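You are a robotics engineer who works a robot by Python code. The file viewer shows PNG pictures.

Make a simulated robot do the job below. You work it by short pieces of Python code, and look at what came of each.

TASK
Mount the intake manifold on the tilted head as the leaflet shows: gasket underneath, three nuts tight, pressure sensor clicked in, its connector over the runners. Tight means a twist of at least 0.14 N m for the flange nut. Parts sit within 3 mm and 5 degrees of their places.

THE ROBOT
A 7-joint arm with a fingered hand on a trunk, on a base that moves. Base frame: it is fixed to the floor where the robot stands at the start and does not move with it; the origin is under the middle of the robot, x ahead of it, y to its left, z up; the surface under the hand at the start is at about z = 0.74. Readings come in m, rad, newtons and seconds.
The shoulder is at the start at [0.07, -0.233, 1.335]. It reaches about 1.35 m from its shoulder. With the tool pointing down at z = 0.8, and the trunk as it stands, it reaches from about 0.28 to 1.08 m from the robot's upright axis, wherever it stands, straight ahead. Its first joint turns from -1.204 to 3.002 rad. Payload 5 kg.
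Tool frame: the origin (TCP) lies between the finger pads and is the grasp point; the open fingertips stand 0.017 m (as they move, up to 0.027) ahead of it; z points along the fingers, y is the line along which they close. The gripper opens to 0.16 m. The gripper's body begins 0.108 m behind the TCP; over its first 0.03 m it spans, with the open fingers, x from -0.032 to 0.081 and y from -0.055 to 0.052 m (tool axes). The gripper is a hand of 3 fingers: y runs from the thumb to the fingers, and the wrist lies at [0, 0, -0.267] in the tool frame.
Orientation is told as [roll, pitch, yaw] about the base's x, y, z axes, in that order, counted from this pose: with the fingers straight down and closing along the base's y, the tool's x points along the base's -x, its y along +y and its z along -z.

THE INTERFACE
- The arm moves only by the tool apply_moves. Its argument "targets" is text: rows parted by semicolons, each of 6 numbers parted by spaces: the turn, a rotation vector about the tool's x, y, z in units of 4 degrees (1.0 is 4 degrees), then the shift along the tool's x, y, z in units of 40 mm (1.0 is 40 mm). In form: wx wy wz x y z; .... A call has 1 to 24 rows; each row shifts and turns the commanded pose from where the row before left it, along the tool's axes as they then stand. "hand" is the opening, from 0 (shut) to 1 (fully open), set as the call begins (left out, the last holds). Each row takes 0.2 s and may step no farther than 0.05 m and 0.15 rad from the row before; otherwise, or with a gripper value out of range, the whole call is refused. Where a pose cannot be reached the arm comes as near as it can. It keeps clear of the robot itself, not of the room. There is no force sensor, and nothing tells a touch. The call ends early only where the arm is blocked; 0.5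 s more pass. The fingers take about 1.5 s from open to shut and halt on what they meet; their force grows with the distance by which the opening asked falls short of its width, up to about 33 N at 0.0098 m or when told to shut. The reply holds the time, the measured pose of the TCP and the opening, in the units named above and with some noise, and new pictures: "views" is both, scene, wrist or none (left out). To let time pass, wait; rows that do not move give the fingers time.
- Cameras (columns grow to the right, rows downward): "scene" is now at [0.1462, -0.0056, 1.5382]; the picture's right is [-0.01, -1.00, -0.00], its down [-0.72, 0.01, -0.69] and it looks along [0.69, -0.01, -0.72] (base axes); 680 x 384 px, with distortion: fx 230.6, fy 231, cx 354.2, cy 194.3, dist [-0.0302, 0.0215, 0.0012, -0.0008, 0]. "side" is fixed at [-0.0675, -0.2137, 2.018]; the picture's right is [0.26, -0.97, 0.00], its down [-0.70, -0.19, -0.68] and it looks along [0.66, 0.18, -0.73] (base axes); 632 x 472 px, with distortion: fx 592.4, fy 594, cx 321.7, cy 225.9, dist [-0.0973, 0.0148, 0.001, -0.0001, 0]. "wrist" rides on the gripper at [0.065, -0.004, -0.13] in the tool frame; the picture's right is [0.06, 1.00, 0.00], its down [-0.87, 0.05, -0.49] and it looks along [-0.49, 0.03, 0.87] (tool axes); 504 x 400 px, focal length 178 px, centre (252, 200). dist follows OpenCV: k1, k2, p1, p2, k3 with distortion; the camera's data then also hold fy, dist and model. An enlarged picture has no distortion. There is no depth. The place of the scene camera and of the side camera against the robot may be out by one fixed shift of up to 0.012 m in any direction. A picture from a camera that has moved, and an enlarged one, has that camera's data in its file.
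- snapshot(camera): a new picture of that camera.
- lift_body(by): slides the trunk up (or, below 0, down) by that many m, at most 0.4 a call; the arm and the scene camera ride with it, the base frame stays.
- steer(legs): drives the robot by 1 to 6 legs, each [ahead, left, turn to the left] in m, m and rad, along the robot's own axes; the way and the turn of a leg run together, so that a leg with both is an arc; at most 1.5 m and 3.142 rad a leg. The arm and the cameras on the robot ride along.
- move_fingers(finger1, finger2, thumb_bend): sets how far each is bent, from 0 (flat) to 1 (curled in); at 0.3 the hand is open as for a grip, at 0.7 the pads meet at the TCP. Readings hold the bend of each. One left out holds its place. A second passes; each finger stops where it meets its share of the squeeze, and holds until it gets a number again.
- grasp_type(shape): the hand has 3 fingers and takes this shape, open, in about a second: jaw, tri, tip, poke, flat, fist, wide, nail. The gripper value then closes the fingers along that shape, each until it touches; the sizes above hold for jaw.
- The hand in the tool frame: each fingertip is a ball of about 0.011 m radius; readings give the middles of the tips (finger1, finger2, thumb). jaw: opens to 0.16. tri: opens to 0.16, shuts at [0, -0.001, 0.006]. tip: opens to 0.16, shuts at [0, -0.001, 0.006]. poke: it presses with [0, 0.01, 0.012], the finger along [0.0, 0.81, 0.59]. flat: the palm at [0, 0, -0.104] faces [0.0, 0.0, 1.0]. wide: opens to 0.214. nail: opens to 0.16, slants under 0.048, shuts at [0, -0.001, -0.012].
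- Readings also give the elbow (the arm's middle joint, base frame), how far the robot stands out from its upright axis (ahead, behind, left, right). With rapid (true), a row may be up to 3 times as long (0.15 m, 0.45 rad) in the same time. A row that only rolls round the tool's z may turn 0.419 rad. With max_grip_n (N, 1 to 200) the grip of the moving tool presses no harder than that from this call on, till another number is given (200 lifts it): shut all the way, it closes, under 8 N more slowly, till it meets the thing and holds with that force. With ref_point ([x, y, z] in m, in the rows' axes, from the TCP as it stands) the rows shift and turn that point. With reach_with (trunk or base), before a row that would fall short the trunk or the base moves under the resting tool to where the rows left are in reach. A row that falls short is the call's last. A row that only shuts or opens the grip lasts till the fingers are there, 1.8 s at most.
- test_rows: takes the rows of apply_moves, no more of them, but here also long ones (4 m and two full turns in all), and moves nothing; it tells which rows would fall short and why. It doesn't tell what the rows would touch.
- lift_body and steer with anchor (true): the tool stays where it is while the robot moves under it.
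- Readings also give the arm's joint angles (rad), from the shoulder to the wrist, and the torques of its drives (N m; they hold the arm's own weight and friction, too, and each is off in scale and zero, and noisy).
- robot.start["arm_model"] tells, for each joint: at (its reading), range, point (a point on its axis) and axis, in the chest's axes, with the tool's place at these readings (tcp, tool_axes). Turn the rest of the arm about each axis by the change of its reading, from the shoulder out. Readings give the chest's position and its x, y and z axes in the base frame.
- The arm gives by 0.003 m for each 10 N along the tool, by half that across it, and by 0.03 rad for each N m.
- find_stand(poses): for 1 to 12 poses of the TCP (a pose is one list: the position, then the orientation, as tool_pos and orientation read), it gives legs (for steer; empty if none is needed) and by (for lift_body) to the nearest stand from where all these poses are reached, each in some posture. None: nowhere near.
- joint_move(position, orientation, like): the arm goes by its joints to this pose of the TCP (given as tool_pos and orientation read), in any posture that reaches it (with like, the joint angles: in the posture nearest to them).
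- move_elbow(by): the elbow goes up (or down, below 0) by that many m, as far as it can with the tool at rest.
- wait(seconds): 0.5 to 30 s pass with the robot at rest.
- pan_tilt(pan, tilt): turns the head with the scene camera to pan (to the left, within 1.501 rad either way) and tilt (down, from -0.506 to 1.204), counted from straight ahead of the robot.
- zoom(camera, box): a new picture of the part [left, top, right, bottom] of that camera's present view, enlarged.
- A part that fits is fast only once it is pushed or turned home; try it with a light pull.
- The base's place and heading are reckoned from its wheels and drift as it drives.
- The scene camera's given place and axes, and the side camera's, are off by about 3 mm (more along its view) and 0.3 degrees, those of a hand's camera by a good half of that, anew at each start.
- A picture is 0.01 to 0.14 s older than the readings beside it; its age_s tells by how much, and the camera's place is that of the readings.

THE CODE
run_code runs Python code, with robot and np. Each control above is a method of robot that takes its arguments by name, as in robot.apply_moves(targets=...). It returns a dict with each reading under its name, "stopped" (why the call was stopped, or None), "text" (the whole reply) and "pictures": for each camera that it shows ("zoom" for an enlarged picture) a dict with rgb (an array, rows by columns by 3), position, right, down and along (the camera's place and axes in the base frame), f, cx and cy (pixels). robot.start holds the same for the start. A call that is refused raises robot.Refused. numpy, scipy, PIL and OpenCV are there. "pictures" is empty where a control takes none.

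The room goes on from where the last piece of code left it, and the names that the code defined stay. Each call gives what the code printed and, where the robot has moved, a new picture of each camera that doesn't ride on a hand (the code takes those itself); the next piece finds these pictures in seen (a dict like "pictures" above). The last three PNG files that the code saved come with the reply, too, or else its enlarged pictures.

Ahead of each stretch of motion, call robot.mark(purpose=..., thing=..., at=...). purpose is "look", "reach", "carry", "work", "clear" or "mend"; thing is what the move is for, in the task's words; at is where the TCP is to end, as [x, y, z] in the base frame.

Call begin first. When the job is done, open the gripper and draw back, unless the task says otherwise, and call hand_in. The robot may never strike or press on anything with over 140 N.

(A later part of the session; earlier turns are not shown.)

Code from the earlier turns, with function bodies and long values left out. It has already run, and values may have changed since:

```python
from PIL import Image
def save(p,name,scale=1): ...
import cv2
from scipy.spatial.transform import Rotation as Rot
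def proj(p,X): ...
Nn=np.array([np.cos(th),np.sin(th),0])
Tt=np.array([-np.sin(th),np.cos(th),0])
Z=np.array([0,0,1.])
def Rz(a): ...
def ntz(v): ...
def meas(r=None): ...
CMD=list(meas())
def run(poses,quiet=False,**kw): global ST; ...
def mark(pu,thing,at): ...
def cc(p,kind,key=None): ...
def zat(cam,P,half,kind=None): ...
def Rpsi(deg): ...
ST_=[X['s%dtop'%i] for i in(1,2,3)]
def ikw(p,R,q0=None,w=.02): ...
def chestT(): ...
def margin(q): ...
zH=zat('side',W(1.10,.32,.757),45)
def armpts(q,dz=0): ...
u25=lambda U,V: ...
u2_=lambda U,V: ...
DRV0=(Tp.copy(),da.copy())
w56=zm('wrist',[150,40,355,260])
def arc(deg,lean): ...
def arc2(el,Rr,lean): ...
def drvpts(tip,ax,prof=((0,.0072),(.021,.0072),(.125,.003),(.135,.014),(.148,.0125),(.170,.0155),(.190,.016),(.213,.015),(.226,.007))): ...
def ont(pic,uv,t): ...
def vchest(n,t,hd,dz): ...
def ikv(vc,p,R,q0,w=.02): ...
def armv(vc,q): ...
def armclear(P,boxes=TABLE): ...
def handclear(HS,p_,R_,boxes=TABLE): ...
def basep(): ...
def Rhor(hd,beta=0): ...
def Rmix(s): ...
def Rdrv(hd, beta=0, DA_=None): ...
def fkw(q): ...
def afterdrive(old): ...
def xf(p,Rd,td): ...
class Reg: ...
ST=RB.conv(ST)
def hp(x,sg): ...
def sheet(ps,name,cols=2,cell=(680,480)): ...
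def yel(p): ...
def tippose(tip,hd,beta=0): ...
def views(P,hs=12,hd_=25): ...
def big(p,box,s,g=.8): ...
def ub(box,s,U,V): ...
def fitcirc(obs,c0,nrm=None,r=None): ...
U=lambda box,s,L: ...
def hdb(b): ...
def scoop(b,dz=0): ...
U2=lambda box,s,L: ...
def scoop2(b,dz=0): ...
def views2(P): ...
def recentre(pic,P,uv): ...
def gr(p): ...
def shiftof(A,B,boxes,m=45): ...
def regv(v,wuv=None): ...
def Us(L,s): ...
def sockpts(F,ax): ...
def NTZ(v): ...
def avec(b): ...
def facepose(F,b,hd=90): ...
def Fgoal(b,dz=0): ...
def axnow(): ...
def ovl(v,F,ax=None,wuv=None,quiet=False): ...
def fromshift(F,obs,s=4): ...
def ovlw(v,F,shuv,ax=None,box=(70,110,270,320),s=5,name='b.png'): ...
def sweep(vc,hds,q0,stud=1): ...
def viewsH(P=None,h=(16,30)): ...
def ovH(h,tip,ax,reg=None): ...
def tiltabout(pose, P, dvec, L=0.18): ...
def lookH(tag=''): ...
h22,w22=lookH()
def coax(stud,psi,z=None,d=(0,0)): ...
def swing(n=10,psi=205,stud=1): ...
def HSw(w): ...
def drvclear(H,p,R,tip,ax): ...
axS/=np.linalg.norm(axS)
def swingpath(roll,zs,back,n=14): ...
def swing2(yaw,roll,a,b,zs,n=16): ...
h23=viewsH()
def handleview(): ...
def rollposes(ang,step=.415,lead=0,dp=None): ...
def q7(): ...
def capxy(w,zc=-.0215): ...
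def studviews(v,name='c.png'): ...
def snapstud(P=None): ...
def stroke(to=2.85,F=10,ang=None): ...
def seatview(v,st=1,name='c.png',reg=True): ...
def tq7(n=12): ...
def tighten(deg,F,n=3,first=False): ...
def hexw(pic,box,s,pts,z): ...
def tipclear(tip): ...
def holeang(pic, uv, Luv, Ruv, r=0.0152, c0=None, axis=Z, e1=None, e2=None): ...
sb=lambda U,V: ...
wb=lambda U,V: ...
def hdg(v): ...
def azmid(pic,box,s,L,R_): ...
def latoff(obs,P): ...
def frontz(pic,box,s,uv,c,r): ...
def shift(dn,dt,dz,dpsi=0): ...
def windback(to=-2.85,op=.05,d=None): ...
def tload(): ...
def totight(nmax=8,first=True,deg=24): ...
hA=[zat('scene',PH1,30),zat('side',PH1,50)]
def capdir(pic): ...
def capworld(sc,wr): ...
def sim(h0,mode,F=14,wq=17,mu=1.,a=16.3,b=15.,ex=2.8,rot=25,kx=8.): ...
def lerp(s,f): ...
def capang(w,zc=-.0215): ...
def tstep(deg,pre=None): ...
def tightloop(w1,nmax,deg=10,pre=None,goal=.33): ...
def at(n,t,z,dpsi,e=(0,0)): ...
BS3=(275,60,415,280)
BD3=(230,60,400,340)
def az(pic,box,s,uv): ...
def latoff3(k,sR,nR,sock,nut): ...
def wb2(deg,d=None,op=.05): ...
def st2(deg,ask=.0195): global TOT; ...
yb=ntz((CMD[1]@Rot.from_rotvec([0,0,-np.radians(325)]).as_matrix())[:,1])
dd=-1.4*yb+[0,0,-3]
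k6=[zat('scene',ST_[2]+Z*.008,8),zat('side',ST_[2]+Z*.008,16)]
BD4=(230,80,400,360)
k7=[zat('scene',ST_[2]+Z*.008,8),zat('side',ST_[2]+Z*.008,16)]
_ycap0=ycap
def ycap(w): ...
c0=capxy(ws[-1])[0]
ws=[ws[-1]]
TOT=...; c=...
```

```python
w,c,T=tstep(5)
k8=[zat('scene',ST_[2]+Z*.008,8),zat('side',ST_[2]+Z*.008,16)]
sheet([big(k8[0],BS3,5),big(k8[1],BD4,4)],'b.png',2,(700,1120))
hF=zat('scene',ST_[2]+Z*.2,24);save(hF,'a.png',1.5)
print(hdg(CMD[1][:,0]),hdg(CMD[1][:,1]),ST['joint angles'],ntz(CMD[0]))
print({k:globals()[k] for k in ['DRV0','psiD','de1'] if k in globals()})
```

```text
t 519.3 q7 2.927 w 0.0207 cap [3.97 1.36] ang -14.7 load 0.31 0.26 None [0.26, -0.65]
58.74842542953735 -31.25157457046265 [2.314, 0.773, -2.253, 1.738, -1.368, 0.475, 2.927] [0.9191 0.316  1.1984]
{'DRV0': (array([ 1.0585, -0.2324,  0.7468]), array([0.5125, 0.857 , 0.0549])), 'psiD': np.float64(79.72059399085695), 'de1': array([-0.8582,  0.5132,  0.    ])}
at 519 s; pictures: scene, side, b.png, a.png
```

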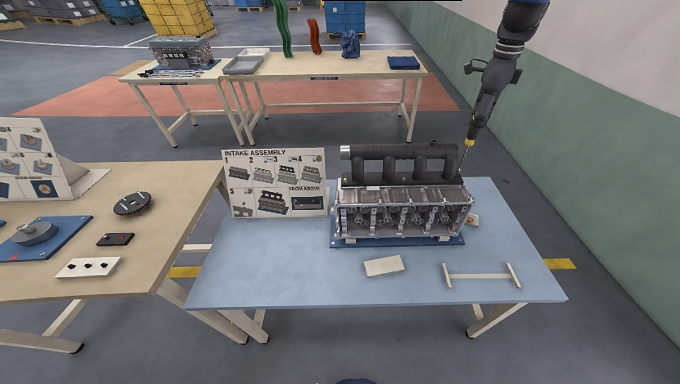

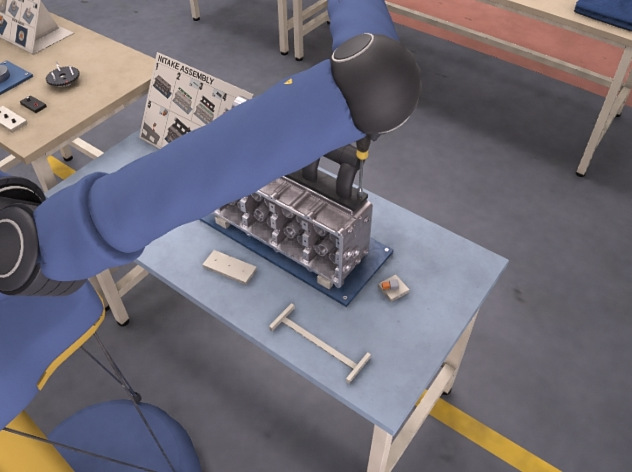

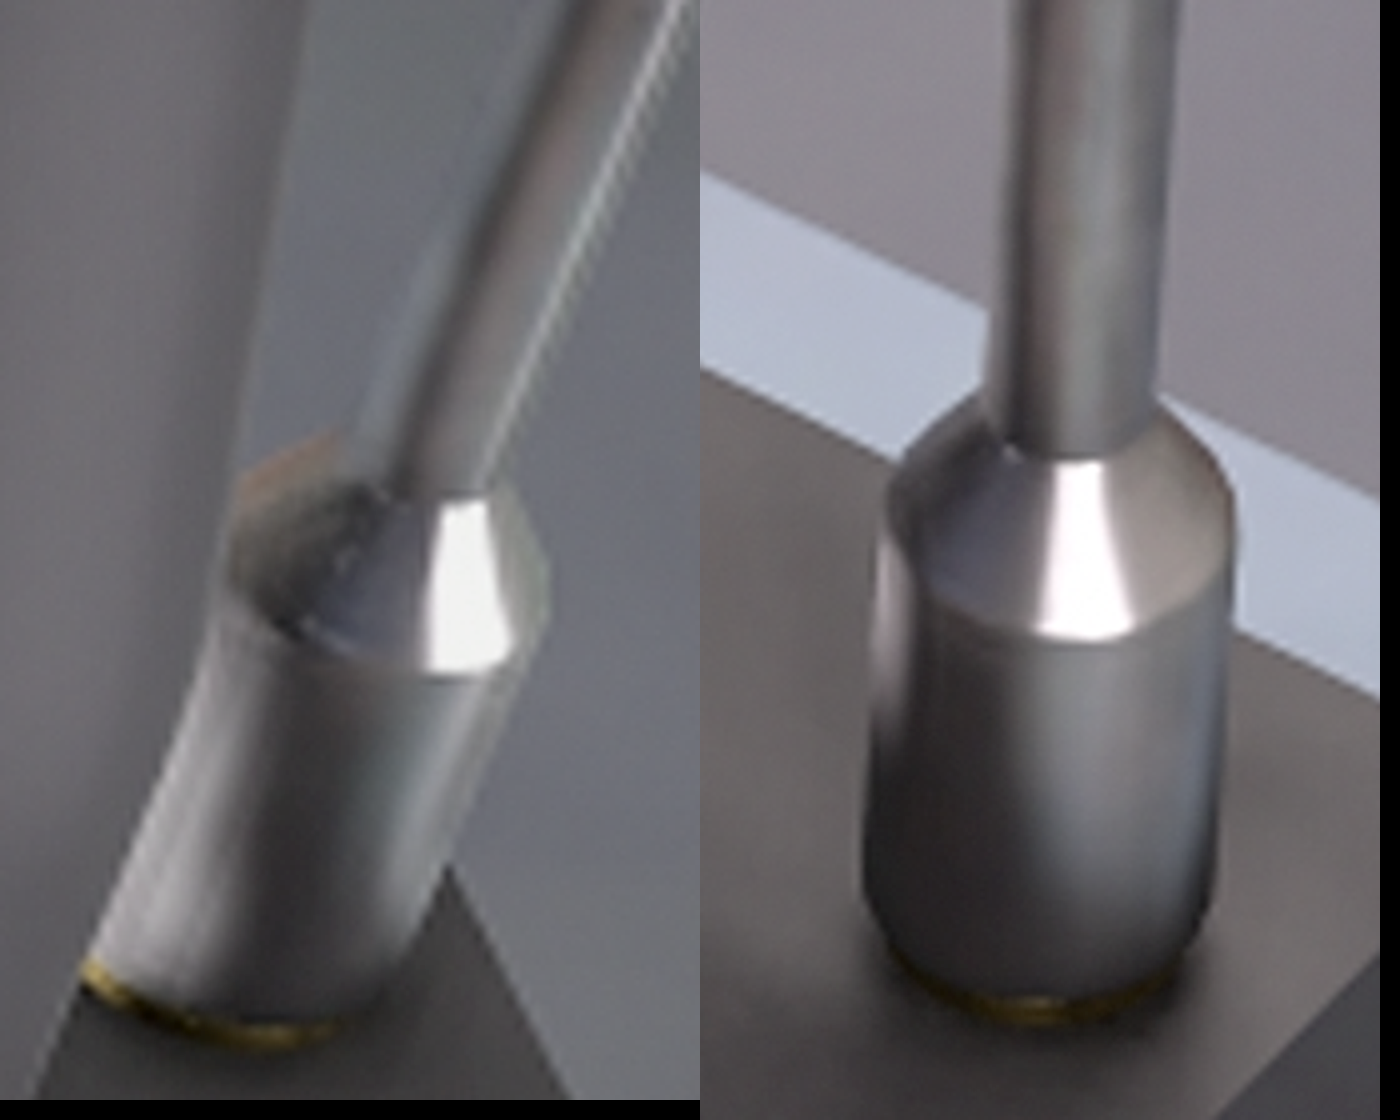

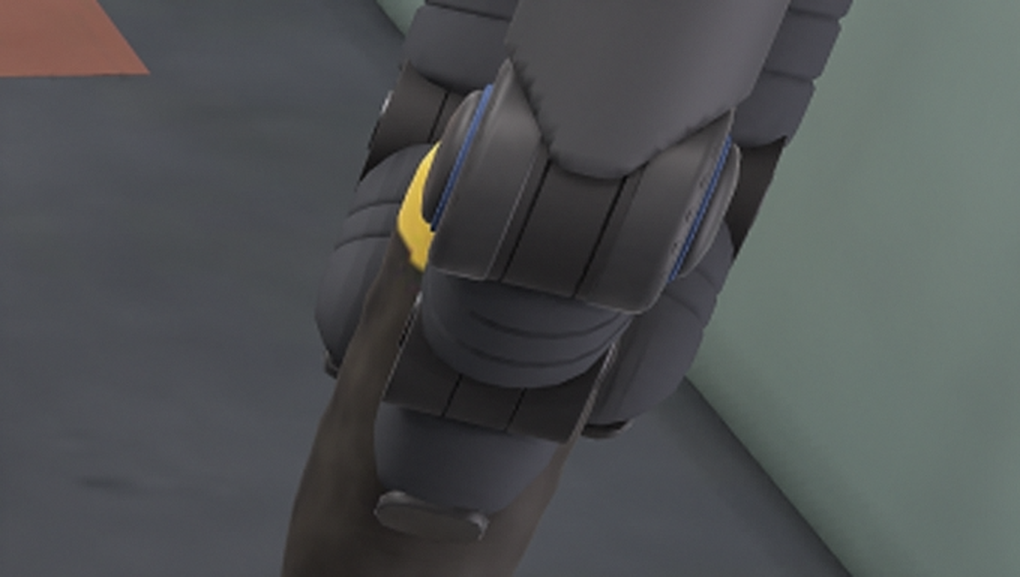

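```python
def ispic(x): return isinstance(x,dict) and 'rgb' in x and 'position' in x
allp={}
for k,v in list(globals().items()):
    if ispic(v): allp[k]=v
    elif isinstance(v,(list,tuple)):
        for i,x in enumerate(v):
            if ispic(x): allp['%s[%d]'%(k,i)]=x
    elif isinstance(v,dict) and k not in('allp',):
        for i,x in v.items():
            if ispic(x): allp['%s[%r]'%(k,i)]=x
            elif isinstance(x,dict) and 'pictures' in v and i=='pictures':
                for j,y in x.items():
                    if ispic(y): allp['%s.%s'%(k,j)]=y
cap0=DRV0[0]+DRV0[1]*.215;cand=[];seen_ids=set()
for k,p in allp.items():
    if id(p['rgb']) in seen_ids: continue
    seen_ids.add(id(p['rgb']))
    q=cap0-np.array(p['position']);dep=q@np.array(p['along'])
    if dep<=.02: continue
    u,v=proj(p,cap0);H_,W_=p['rgb'].shape[:2]
    if not(0<=u<W_ and 0<=v<H_): continue
    s=p['f']/dep/1e3;r_=int(max(3,12*s));pt=p['rgb'][max(0,int(v)-r_):int(v)+r_,max(0,int(u)-r_):int(u)+r_];hsv=cv2.cvtColor(np.ascontiguousarray(pt),cv2.COLOR_RGB2HSV)
    fy=((hsv[...,0]>14)&(hsv[...,0]<36)&(hsv[...,1]>110)).mean()
    if fy>.2: cand.append((round(s,2),k,round(fy,2)))
cand.sort(reverse=True);print(len(allp),cand[:20])
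```

```text
481 [(np.float64(2.35), 'zH', np.float64(0.34)), (np.float64(2.03), "REF['drv']", np.float64(0.38)), (np.float64(2.01), "z9['dR']", np.float64(0.38)), (np.float64(2.01), "z8['dR']", np.float64(0.38)), (np.float64(2.01), "z7['dR']", np.float64(0.37)), (np.float64(2.01), "z12['dR']", np.float64(0.37)), (np.float64(2.01), "z11['dR']", np.float64(0.37)), (np.float64(2.01), "z10['dR']", np.float64(0.38)), (np.float64(2.01), "y6['dR']", np.float64(0.38)), (np.float64(2.01), "y5['dR']", np.float64(0.38)), (np.float64(2.01), "y4['dR']", np.float64(0.38)), (np.float64(2.01), "y3['dR']", np.float64(0.38)), (np.float64(2.01), "y2['dR']", np.float64(0.38)), (np.float64(2.01), "y1['dR']", np.float64(0.38)), (np.float64(2.01), "ref13['dR']", np.float64(0.37)), (np.float64(2.0), 'w56', np.float64(0.24)), (np.float64(1.63), 'w55', np.float64(0.27)), (np.float64(1.59), 'w1C', np.float64(0.66)), (np.float64(0.98), 'w24', np.float64(1.0)), (np.float64(0.54), 'w23', np.float64(1.0))]
at 519 s; pictures: none, as the robot has not moved
```

```python
ims=[]
for k in ['zH',"REF['drv']",'w56','w55','w1C',"y1['dR']"]:
    p=allp[k];u,v=proj(p,cap0-DRV0[1]*.025);s=p['f']/((cap0-np.array(p['position']))@np.array(p['along']))/1e3;h=int(55*s)
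    im=Image.fromarray(p['rgb']).crop((int(u)-h,int(v)-h,int(u)+h,int(v)+h)).resize((600,600),Image.BICUBIC);ims.append(im);print(k,ntz(np.array(p['position'])).round(2))
sheet(ims,'a.png',3,(600,600))
```

```text
zH [ 0.02 -0.23  2.01]
REF['drv'] [ 0.01 -0.22  2.02]
w56 [1.1  0.26 0.88]
w55 [1.09 0.26 0.93]
w1C [0.79 0.47 1.3 ]
y1['dR'] [ 0.01 -0.22  2.02]
at 519 s; pictures: a.png
```

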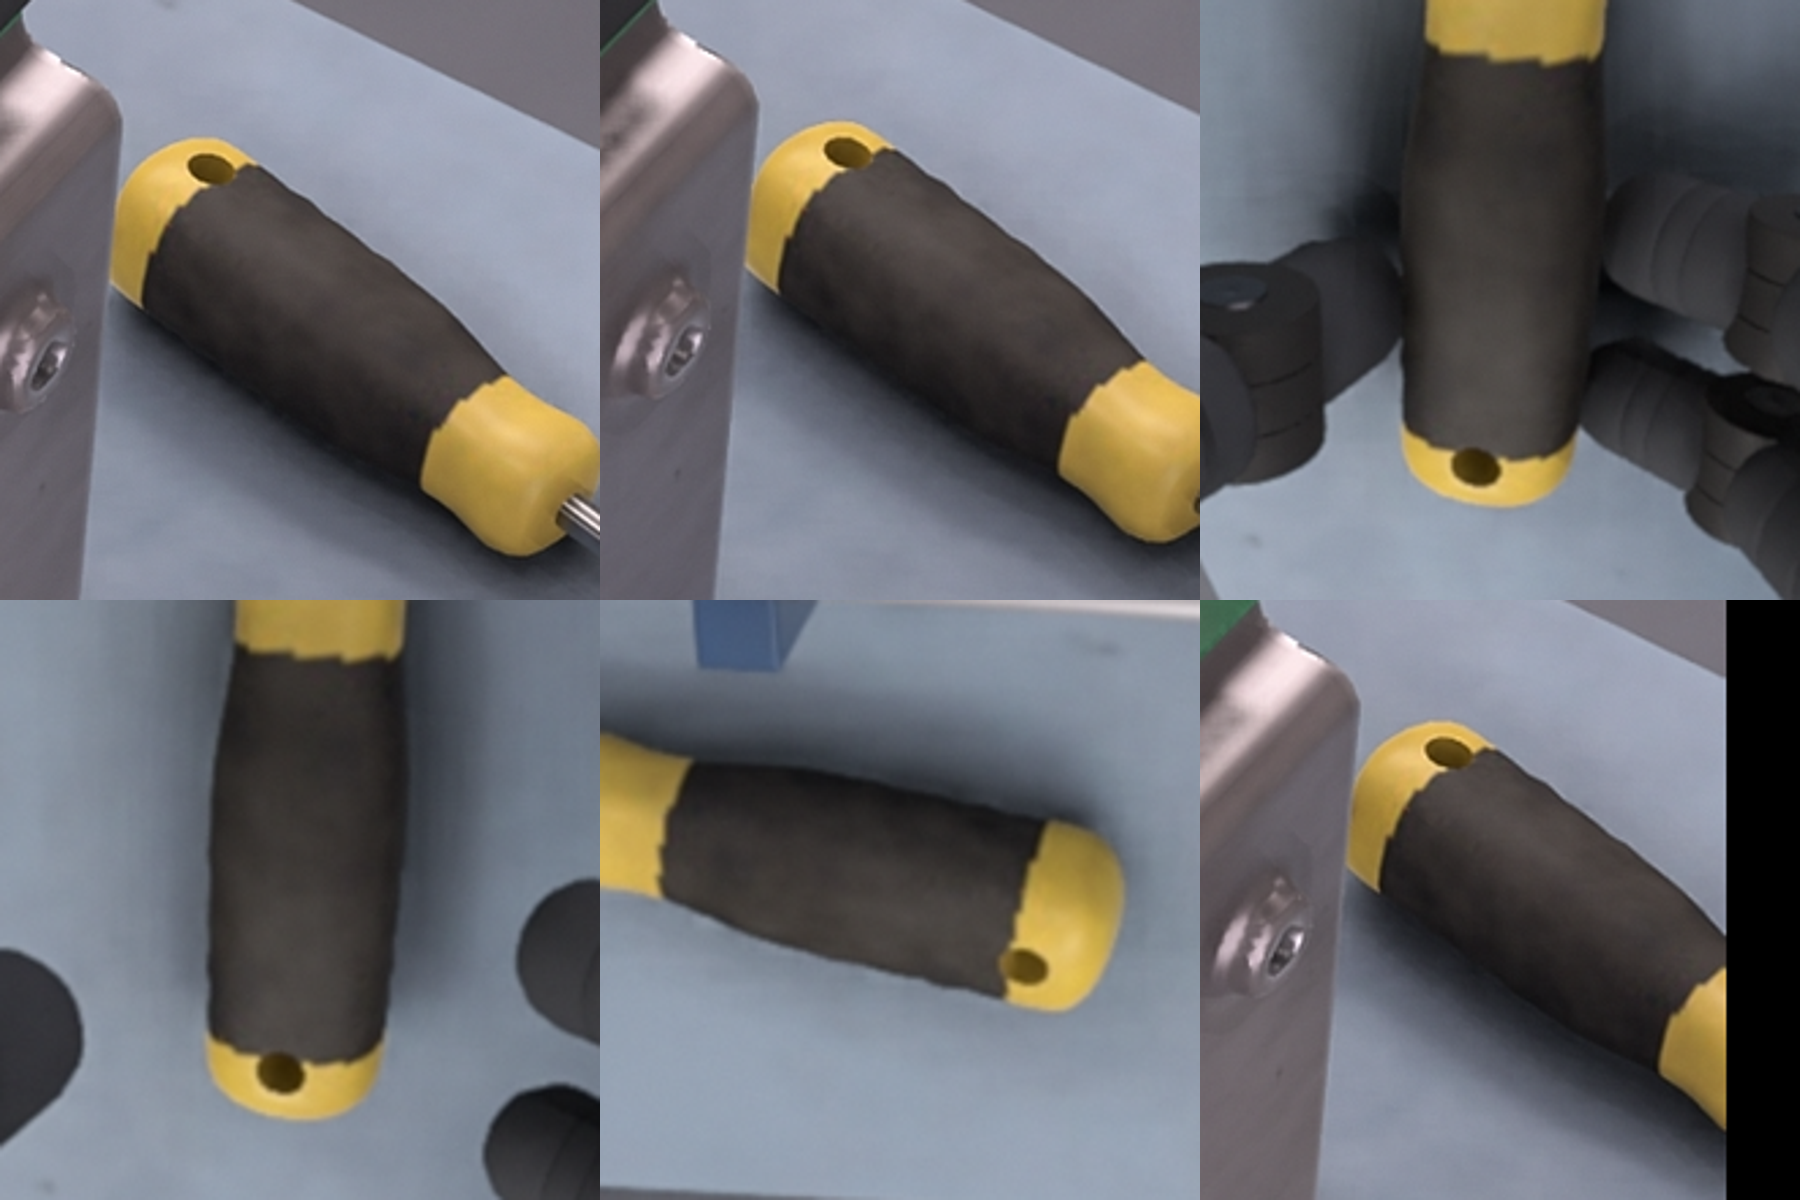

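```python
def unwrap(p,tip,ax,hole,s0=.128,s1=.228,amax=80,res=8):
    e1=hole-ax*(hole@ax);e1/=np.linalg.norm(e1);e2=np.cross(ax,e1)
    S=np.arange(s1,s0,-1e-3/res);A=np.radians(np.arange(-amax,amax,3.6/res));SS,AA=np.meshgrid(S,A,indexing='ij')
    rs=np.interp(SS,[.128,.135,.148,.170,.190,.213,.222,.229],[.009,.0135,.012,.0152,.0158,.0155,.014,.008])
    rr=rs*(np.abs(np.cos(AA)/.95)**2.8+np.abs(np.sin(AA)/1.02)**2.8)**(-1/2.8)
    X=tip+SS[...,None]*ax+rr[...,None]*(np.cos(AA)[...,None]*e1+np.sin(AA)[...,None]*e2)
    uv=proj(p,X.reshape(-1,3)).reshape(*SS.shape,2).astype('float32');return cv2.remap(p['rgb'],uv[...,0],uv[...,1],cv2.INTER_CUBIC)
def enh(im,k=7):
    g=im.astype(float).mean(2);y=(im[...,0].astype(int)-im[...,2]>45);m=(~y).astype(float)
    bl=lambda x,s:cv2.GaussianBlur(x,(0,0),s)
    d=bl(g*m,2.5)/np.maximum(bl(m,2.5),1e-3)-bl(g*m,22)/np.maximum(bl(m,22),1e-3);o=np.clip(128+d*k*3,0,255);o=np.dstack([o]*3);o[y]=im[y];return o.astype('uint8')
def hv(a): return Nn*np.cos(np.radians(a))+Tt*np.sin(np.radians(a))
U=[unwrap(cc(w56,'wrist'),DRV0[0],DRV0[1],Z),unwrap(zH,DRV0[0],DRV0[1],Z),unwrap(h22[1],ST_[1]-Z*.002+NTZ([.0006,-.001,0]),axS,hv(204)),unwrap(h23[0],ST_[1]-Z*.002,Z+NTZ([0,-.008,0]),hv(204)),unwrap(hA[1],ST_[0]-Z*.0076,(Z*218+NTZ([-1.3,-32.2,0]))/220.4,hv(262))]
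sheet([Image.fromarray(u) for u in U],'a.png',5,(360,800));sheet([Image.fromarray(enh(u)) for u in U],'b.png',5,(360,800))
```

```text
at 519 s; pictures: a.png, b.png
```

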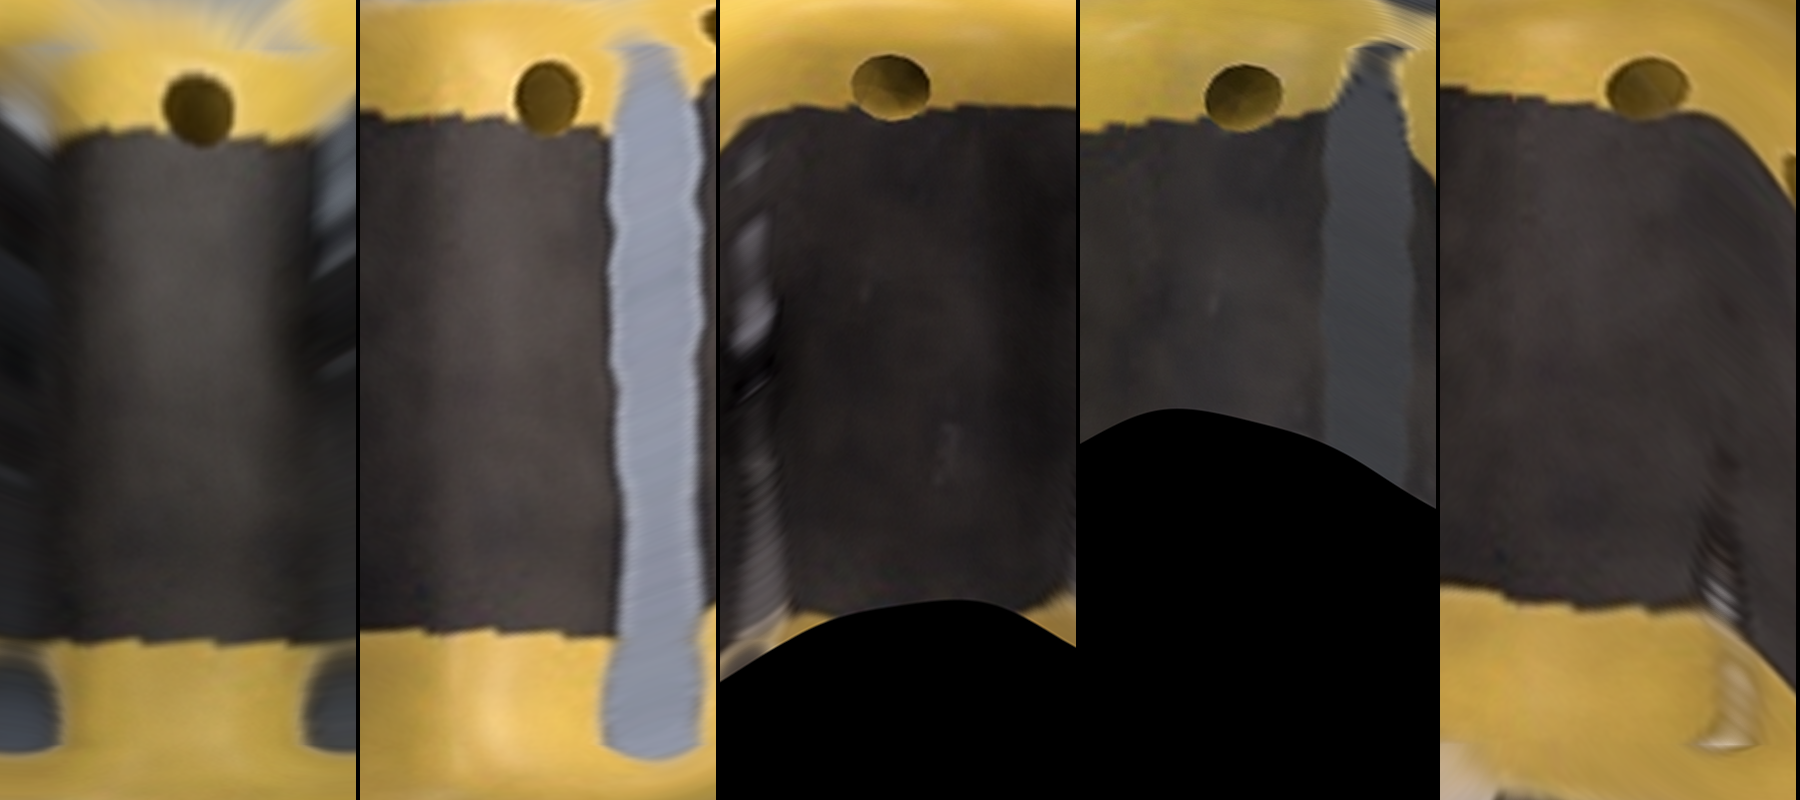

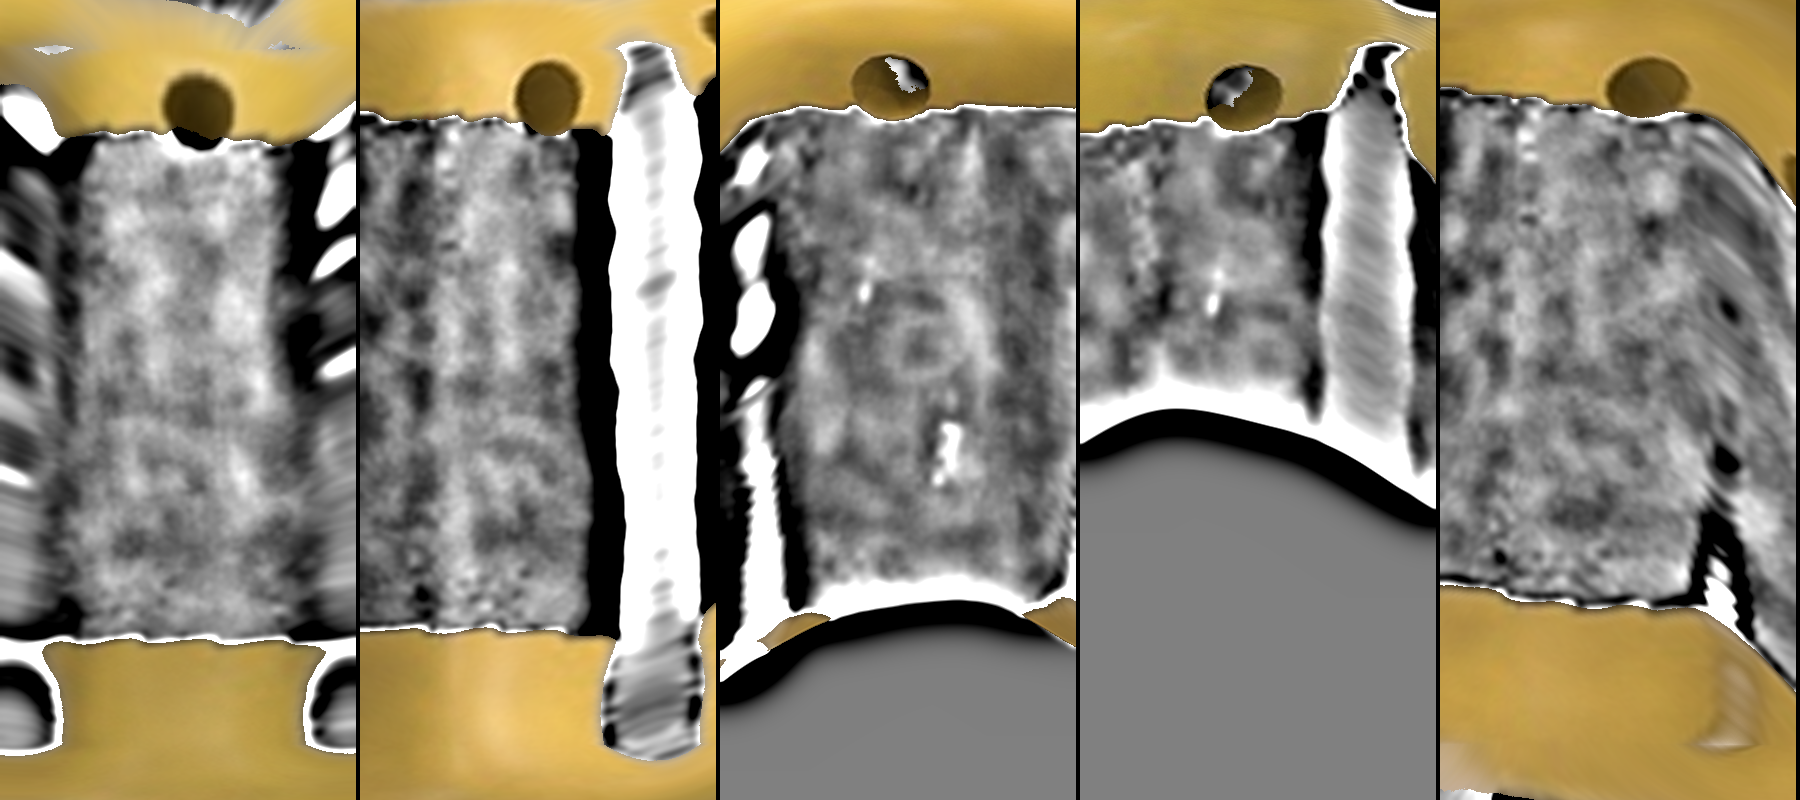

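```python
tip3=ST_[2]-Z*.0076;Rc0=CMD[1].copy();pc0=CMD[0].copy();q_now=np.array(ST['joint angles'])
def Rside(hd,up=0):
    a=np.radians(hd);u=np.radians(up);z=hv(hd)*np.cos(u)+Z*np.sin(u);x=-Z*np.cos(u)+hv(hd)*np.sin(u);return np.c_[x,np.cross(z,x),z]
HD3=-8;Rg=Rside(HD3,2);cm3=NTZ(np.array([1.5,2.5,-2.5])*1e-3)
pg=tip3+Z*.180-Rg[:,2]*.007-cm3
Rv=Rpsi(HD3);rvS=Rot.from_matrix(Rv.T@Rg).as_rotvec();roll=np.radians((hdg(Rv[:,0])-hdg(Rc0[:,0]))%360);print(np.degrees(roll),np.degrees(rvS))
def swing3(a,b,zs,n=16):
    out=[]
    for s in np.linspace(0,1,n+1)[1:]:
        f=1-(1-s)**a;g=s**b
        out.append((pc0*(1-g)+pg*g+Z*zs*np.sin(np.pi*g),Rv@Rot.from_rotvec(rvS*g).as_matrix()@Rot.from_rotvec([0,0,roll*(1-f)]).as_matrix()))
    return out
H=HSw(.105)
for a,b in [(1,1),(1.6,1.3),(2,1.5)]:
    q=q_now.copy();o=[];Q=[];E=[];P=swing3(a,b,.012);AC=[]
    for p,R in P:
        q,e=ikw(p,R,q);o.append(drvclear(H,p+cm3,R,tip3,Z));Q.append(q);E.append(e);AC.append(armclear(armpts(q)))
    Q=np.array(Q);print(a,b,'clr',min(o),'e',round(max(E),4),'end',Q[-1].round(2),'marg',round(min(margin(q) for q in Q),2),'dq',np.abs(np.diff(Q,axis=0)).max().round(2),min(handclear(H,p,R) for p,R in P),min(AC),ntz(armpts(Q[-1])[3]).round(2))
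qg=Q[-1]
```

```text
113.25157457046265 [ -0. -92.  -0.]
1 1 clr 18.4 e 0.0022 end [ 1.55  1.14 -2.25  2.36  1.46 -0.95 -1.01] marg 0.01 dq 0.9 41 183 [ 0.48 -0.03  1.31]
1.6 1.3 clr 28.6 e 0.0019 end [ 1.55  1.14 -2.25  2.36  1.46 -0.95 -1.01] marg 0.01 dq 1.0 41 183 [ 0.48 -0.03  1.31]
2 1.5 clr 31.7 e 0.0024 end [ 1.55  1.14 -2.25  2.36  1.46 -0.95 -1.01] marg 0.01 dq 1.19 41 183 [ 0.48 -0.03  1.31]
at 519 s; pictures: none, as the robot has not moved
```

```python
def track(vc,P,q,n=1):
    Q=[];E=[];AC=[]
    for p,R in P:
        q,e=ikv(vc,p,R,q);Q.append(q);E.append(e);AC.append(armclear(armv(vc,q)))
    return np.array(Q),max(E),min(AC)
def mkswing(hd,up=2,a=1.5,b=1.2,zs=.012,n=24,Rfrom=None,pfrom=None):
    Rfrom=Rc0 if Rfrom is None else Rfrom;pfrom=pc0 if pfrom is None else pfrom
    Rg=Rside(hd,up);pg=tip3+Z*.180-Rg[:,2]*.007-cm3;Rv=Rpsi(hd);rvS=Rot.from_matrix(Rv.T@Rg).as_rotvec();roll=np.radians((hdg(Rv[:,0])-hdg(Rfrom[:,0]))%360);out=[]
    for s in np.linspace(0,1,n+1)[1:]:
        f=1-(1-s)**a;g=s**b
        out.append((pfrom*(1-g)+pg*g+Z*zs*np.sin(np.pi*g),Rv@Rot.from_rotvec(rvS*g).as_matrix()@Rot.from_rotvec([0,0,roll*(1-f)]).as_matrix()))
    return out
for nm,vc in [('here',chestT()),('t.45',vchest(.157,.45,0,0)),('t.45 n.07',vchest(.07,.45,0,0))]:
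    q0,e=ikv(vc,pc0,Rc0,q_now,w=.002)
    for hd in (-8,10,25,52):
        Q,e,ac=track(vc,mkswing(hd),q0);P=armv(vc,Q[-1])
        print(nm,hd,'e',round(e,4),Q[-1].round(2),'dq',np.abs(np.diff(Q,axis=0)).max().round(2),'wr-sh',np.linalg.norm(P[5]-P[1]).round(2),ac,ntz(P[3]).round(2))
Q,e,ac=track(chestT(),mkswing(-8),q_now);print(Q[::2].round(2))
```

```text
here -8 e 0.0016 [ 1.55  1.14 -2.25  2.36  1.46 -0.95 -1.01] dq 0.67 wr-sh 0.48 183 [ 0.48 -0.03  1.31]
here 10 e 0.0002 [ 1.92  1.38 -2.52  2.31  0.79 -0.57 -0.43] dq 0.23 wr-sh 0.5 182 [ 0.35 -0.08  1.36]
here 25 e 0.0001 [ 2.06  1.49 -2.56  2.21  0.52 -0.19 -0.27] dq 0.18 wr-sh 0.55 179 [ 0.29 -0.09  1.34]
here 52 e 0.0001 [ 2.04  1.45 -2.49  1.95  0.42  0.47 -0.1 ] dq 0.17 wr-sh 0.67 202 [ 0.31 -0.09  1.35]
t.45 -8 e 0.8458 [ 2.28  0.09 -2.56  2.34 -1.46 -1.13  2.58] dq 0.19 wr-sh 0.48 209 [0.67 0.19 1.68]
t.45 10 e 0.3451 [ 1.29  0.85 -1.93  2.38  1.4  -0.95 -1.19] dq 0.87 wr-sh 0.47 182 [ 0.6  -0.18  1.22]
t.45 25 e 0.3033 [ 1.33  1.09 -1.86  2.35  0.71 -0.68 -0.59] dq 0.28 wr-sh 0.48 179 [ 0.5  -0.26  1.26]
t.45 52 e 0.222 [ 1.53  1.2  -1.96  2.17  0.39 -0.01 -0.24] dq 0.16 wr-sh 0.57 202 [ 0.45 -0.29  1.32]
t.45 n.07 -8 e 0.4924 [ 2.16  0.13 -2.56  2.15 -1.46 -1.25  2.48] dq 0.2 wr-sh 0.56 201 [0.62 0.17 1.62]
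t.45 n.07 10 e 0.0008 [ 1.8   0.67 -2.5   2.19  1.34 -1.07 -0.62] dq 0.5 wr-sh 0.55 182 [ 0.58 -0.11  1.42]
t.45 n.07 25 e 0.0001 [ 1.65  0.97 -2.17  2.17  0.72 -0.65 -0.34] dq 0.21 wr-sh 0.57 179 [ 0.48 -0.22  1.35]
t.45 n.07 52 e 0.0 [ 1.65  1.07 -2.09  1.98  0.46  0.04 -0.13] dq 0.15 wr-sh 0.65 202 [ 0.43 -0.26  1.35]
[[ 2.32  0.78 -2.26  1.75 -1.35  0.45  2.83]
 [ 2.35  0.82 -2.27  1.83 -1.29  0.35  2.65]
 [ 2.39  0.86 -2.28  1.91 -1.24  0.24  2.48]
 [ 2.42  0.9  -2.3   2.   -1.19  0.11  2.32]
 [ 2.44  0.94 -2.31  2.08 -1.15 -0.04  2.15]
 [ 2.45  0.98 -2.33  2.17 -1.1  -0.21  1.99]
 [ 2.45  1.01 -2.35  2.24 -1.06 -0.39  1.83]
 [ 2.43  1.05 -2.38  2.31 -1.   -0.6   1.67]
 [ 2.39  1.09 -2.4   2.36 -0.9  -0.82  1.46]
 [ 2.31  1.16 -2.42  2.39 -0.67 -1.04  1.11]
 [ 2.11  1.26 -2.48  2.41  0.26 -1.18  0.13]
 [ 1.74  1.15 -2.4   2.38  1.31 -1.06 -0.83]]
at 519 s; pictures: none, as the robot has not moved
```

```python
mark('work','turn the nut driver one flat to take it crosswise for putting it back',CMD[0])
p0,R0_=CMD[0].copy(),CMD[1].copy()
f=lambda dz,a:(p0+Z*dz*1e-3,Rz(np.radians(a))@R0_)
r=run([f(0,4),f(0,9),f(2,9),f(5,9),f(8.2,9),f(8.2,24),f(8.2,47),f(8.2,69)])
k9=[zat('scene',ST_[2]+Z*.008,8),zat('side',ST_[2]+Z*.008,16)]
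sheet([big(k9[0],BS3,5),big(k9[1],BD4,4)],'b.png',2,(700,1120));w,_=handleview();print(capxy(w),capang(w),hdg(meas()[1][:,0]));save(w,'a.png',2)
```

```text
t 521.3 stopped None ntz [0.9186 0.3184 1.2041] err mm [-0.55  2.42 -2.52] rot mrad [-1.1 -3.4  6.6] w 0.0203
  q [2.402, 0.719, -2.395, 1.752, -1.262, 0.534, 1.761] tq [40.14, -18.46, 21.95, -4.13, 0.14, -0.49, 0.38] 
  tips [[0.0143, 0.0191, 0.0058], [-0.0151, 0.0177, 0.0043], [0.0004, -0.0205, 0.0033]] bend [0.66, 0.67, 0.65]
(array([3.88, 1.74]), 21824) -16.0 128.1271403264239
at 521 s; pictures: scene, side, b.png, a.png
```

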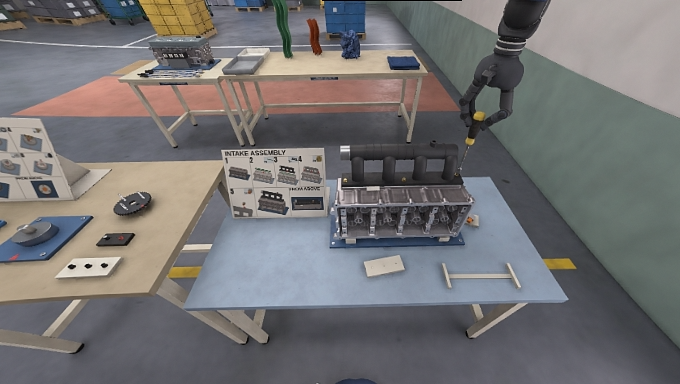

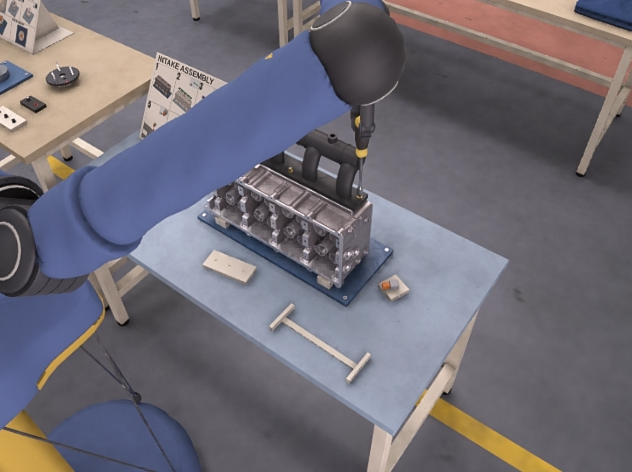

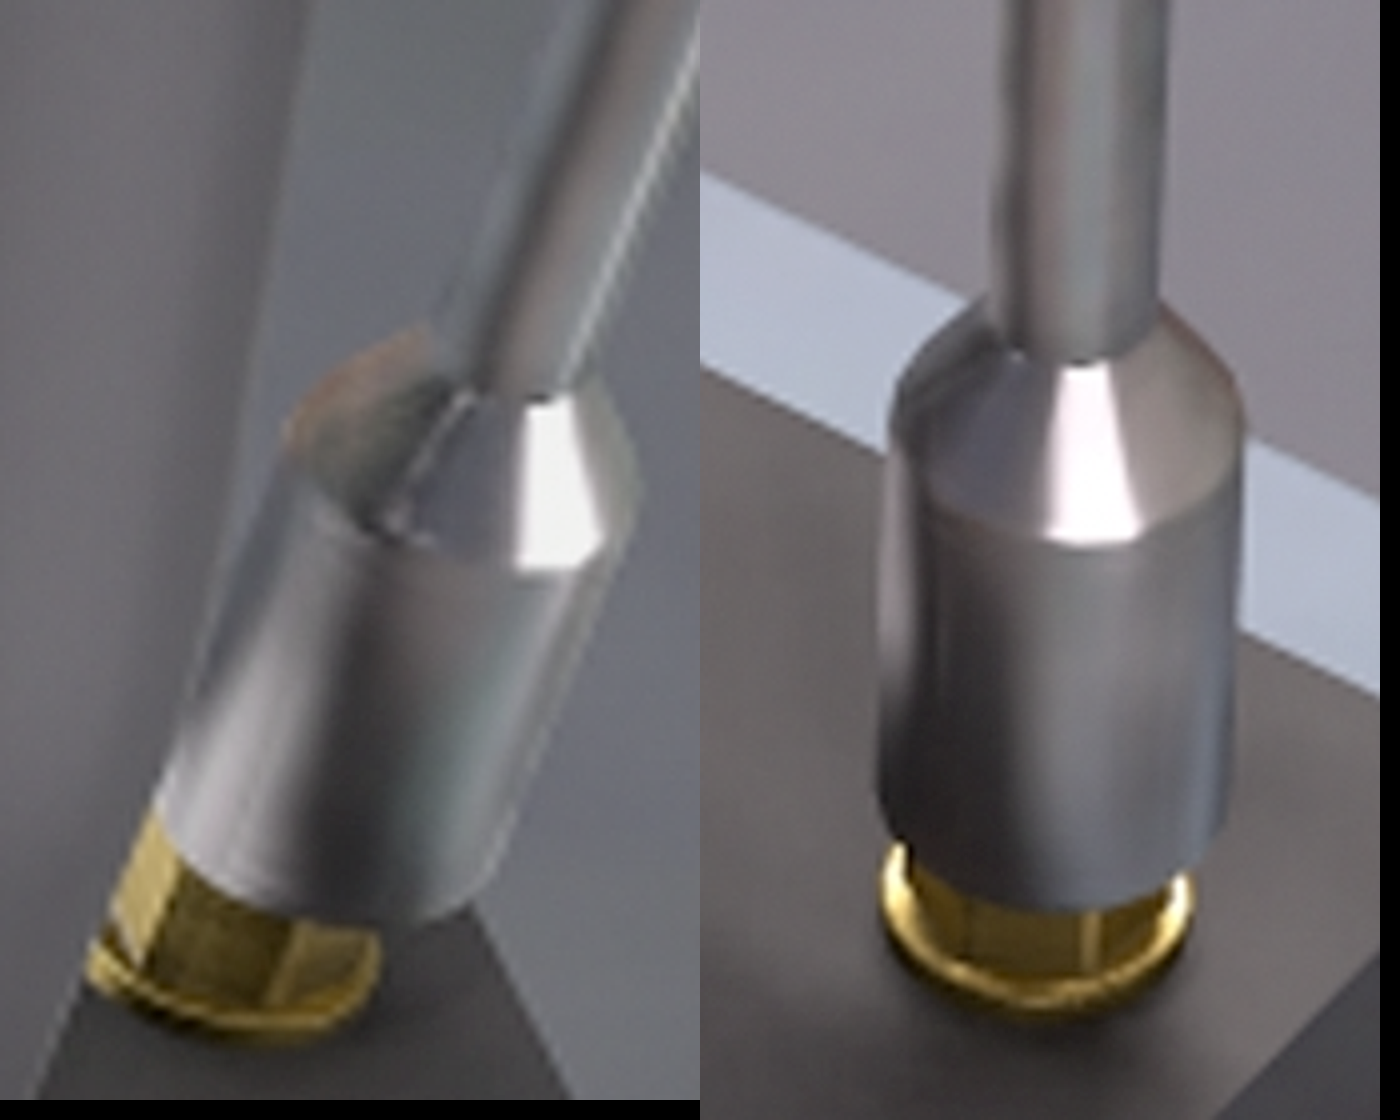

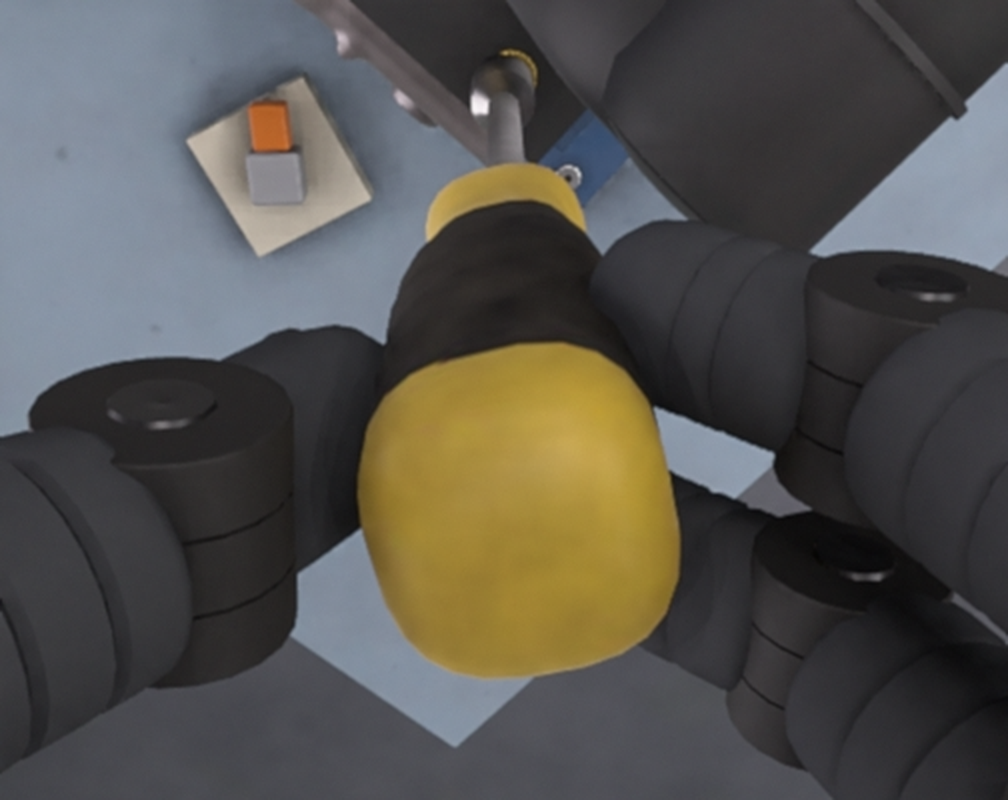

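```python
_b=BD3;BD3=BD4
d=latoff3(k9,(494,880),(381,968),[(174,790),(532,810)],[(181,888),(495,895)]);print(d)
cS=ST_[2]+NTZ(np.r_[d,0]*1e-3)
print('socket end z',frontz(k9[1],BD4,4,(350,912),cS,.0074),'flange bottom',frontz(k9[1],BD4,4,(338,1022),ST_[2],.0064))
r=run([shift(-.8*d[0]*.6,-.8*d[1]*.6,.3,1.5),shift(-.8*d[0],-.8*d[1],0,2.5)])
k10=[zat('scene',ST_[2]+Z*.008,8),zat('side',ST_[2]+Z*.008,16)]
sheet([big(k10[0],BS3,5),big(k10[1],BD4,4)],'b.png',2,(700,1120))
```

```text
[-2.16 -0.38] 15.060969490447215 13.217712681562501
[-1.7042 -1.4803]
socket end z 1.0057502747311757 flange bottom 0.9961903314220875
t 522.0 stopped None ntz [0.9213 0.3207 1.2046] err mm [ 0.83  3.47 -2.02] rot mrad [-0.6  0.8  6. ] w 0.0203
  q [2.4, 0.714, -2.395, 1.747, -1.26, 0.539, 1.721] tq [40.66, -16.77, 21.08, -3.39, 0.22, -0.44, 0.47] 
  tips [[0.0143, 0.0191, 0.0058], [-0.0151, 0.0177, 0.0043], [0.0004, -0.0205, 0.0033]] bend [0.66, 0.67, 0.65]
at 522 s; pictures: scene, side, b.png
```

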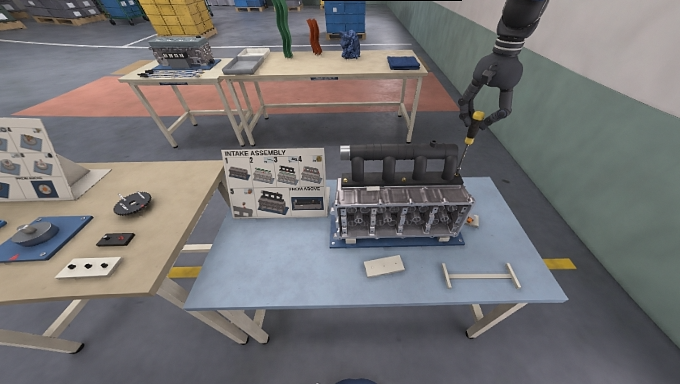

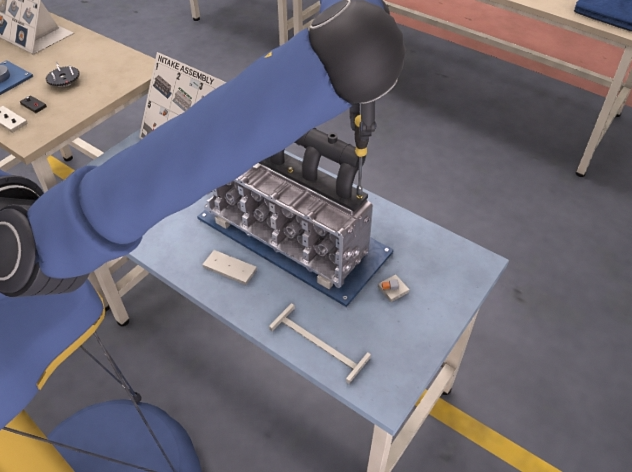

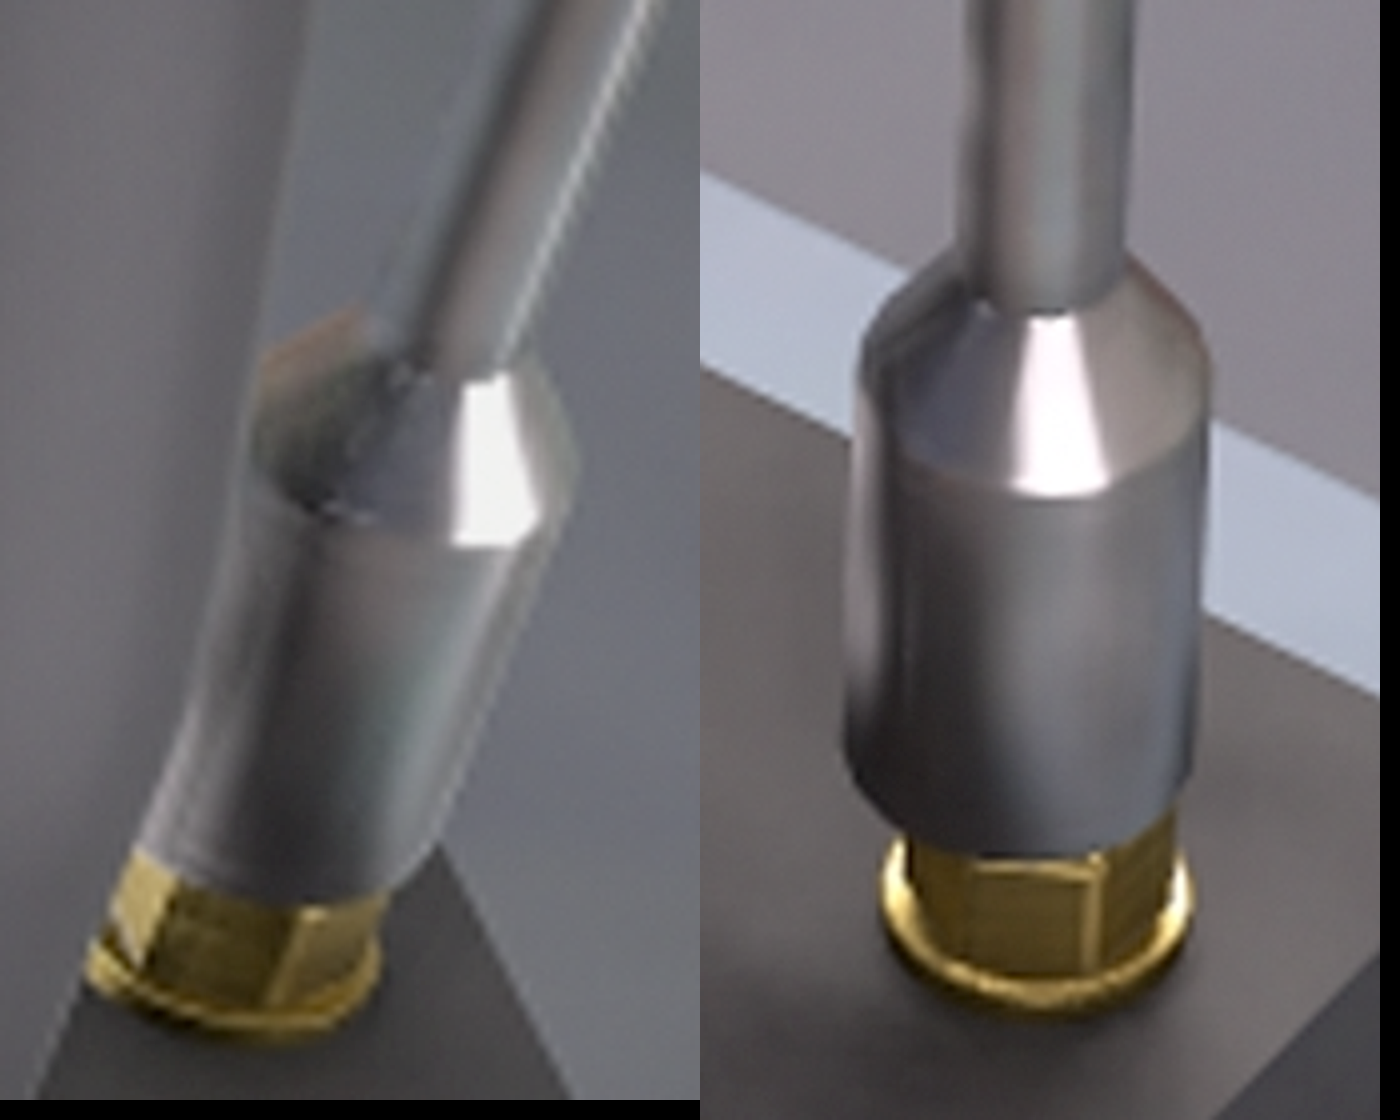

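```python
d=latoff3(k10,(436,850),(381,968),[(141,740),(498,760)],[(181,888),(495,895)]);print(d)
cS=ST_[2]+NTZ(np.r_[d,0]*1e-3)
print('socket end z',frontz(k10[1],BD4,4,(318,862),cS,.0074))
r=run([shift(-.15,-.5,-.8)])
k11=[zat('scene',ST_[2]+Z*.008,8),zat('side',ST_[2]+Z*.008,16)]
sheet([big(k11[0],BS3,5),big(k11[1],BD4,4)],'b.png',2,(700,1120))
```

```text
[0.61 1.15] 15.000084563935546 13.217712681562501
[-0.5145  1.0355]
socket end z 1.0062992199291567
t 522.7 stopped None ntz [0.9194 0.3195 1.2023] err mm [-0.96  2.83 -3.52] rot mrad [ 1.3 -1.5  4. ] w 0.02
  q [2.4, 0.717, -2.395, 1.749, -1.26, 0.538, 1.721] tq [41.1, -18.56, 21.56, -3.79, 0.24, -0.61, 0.33] 
  tips [[0.0153, 0.0179, 0.0065], [-0.0146, 0.0167, 0.005], [0.0, -0.0192, 0.0032]] bend [0.67, 0.67, 0.65]
at 523 s; pictures: scene, side, b.png
```

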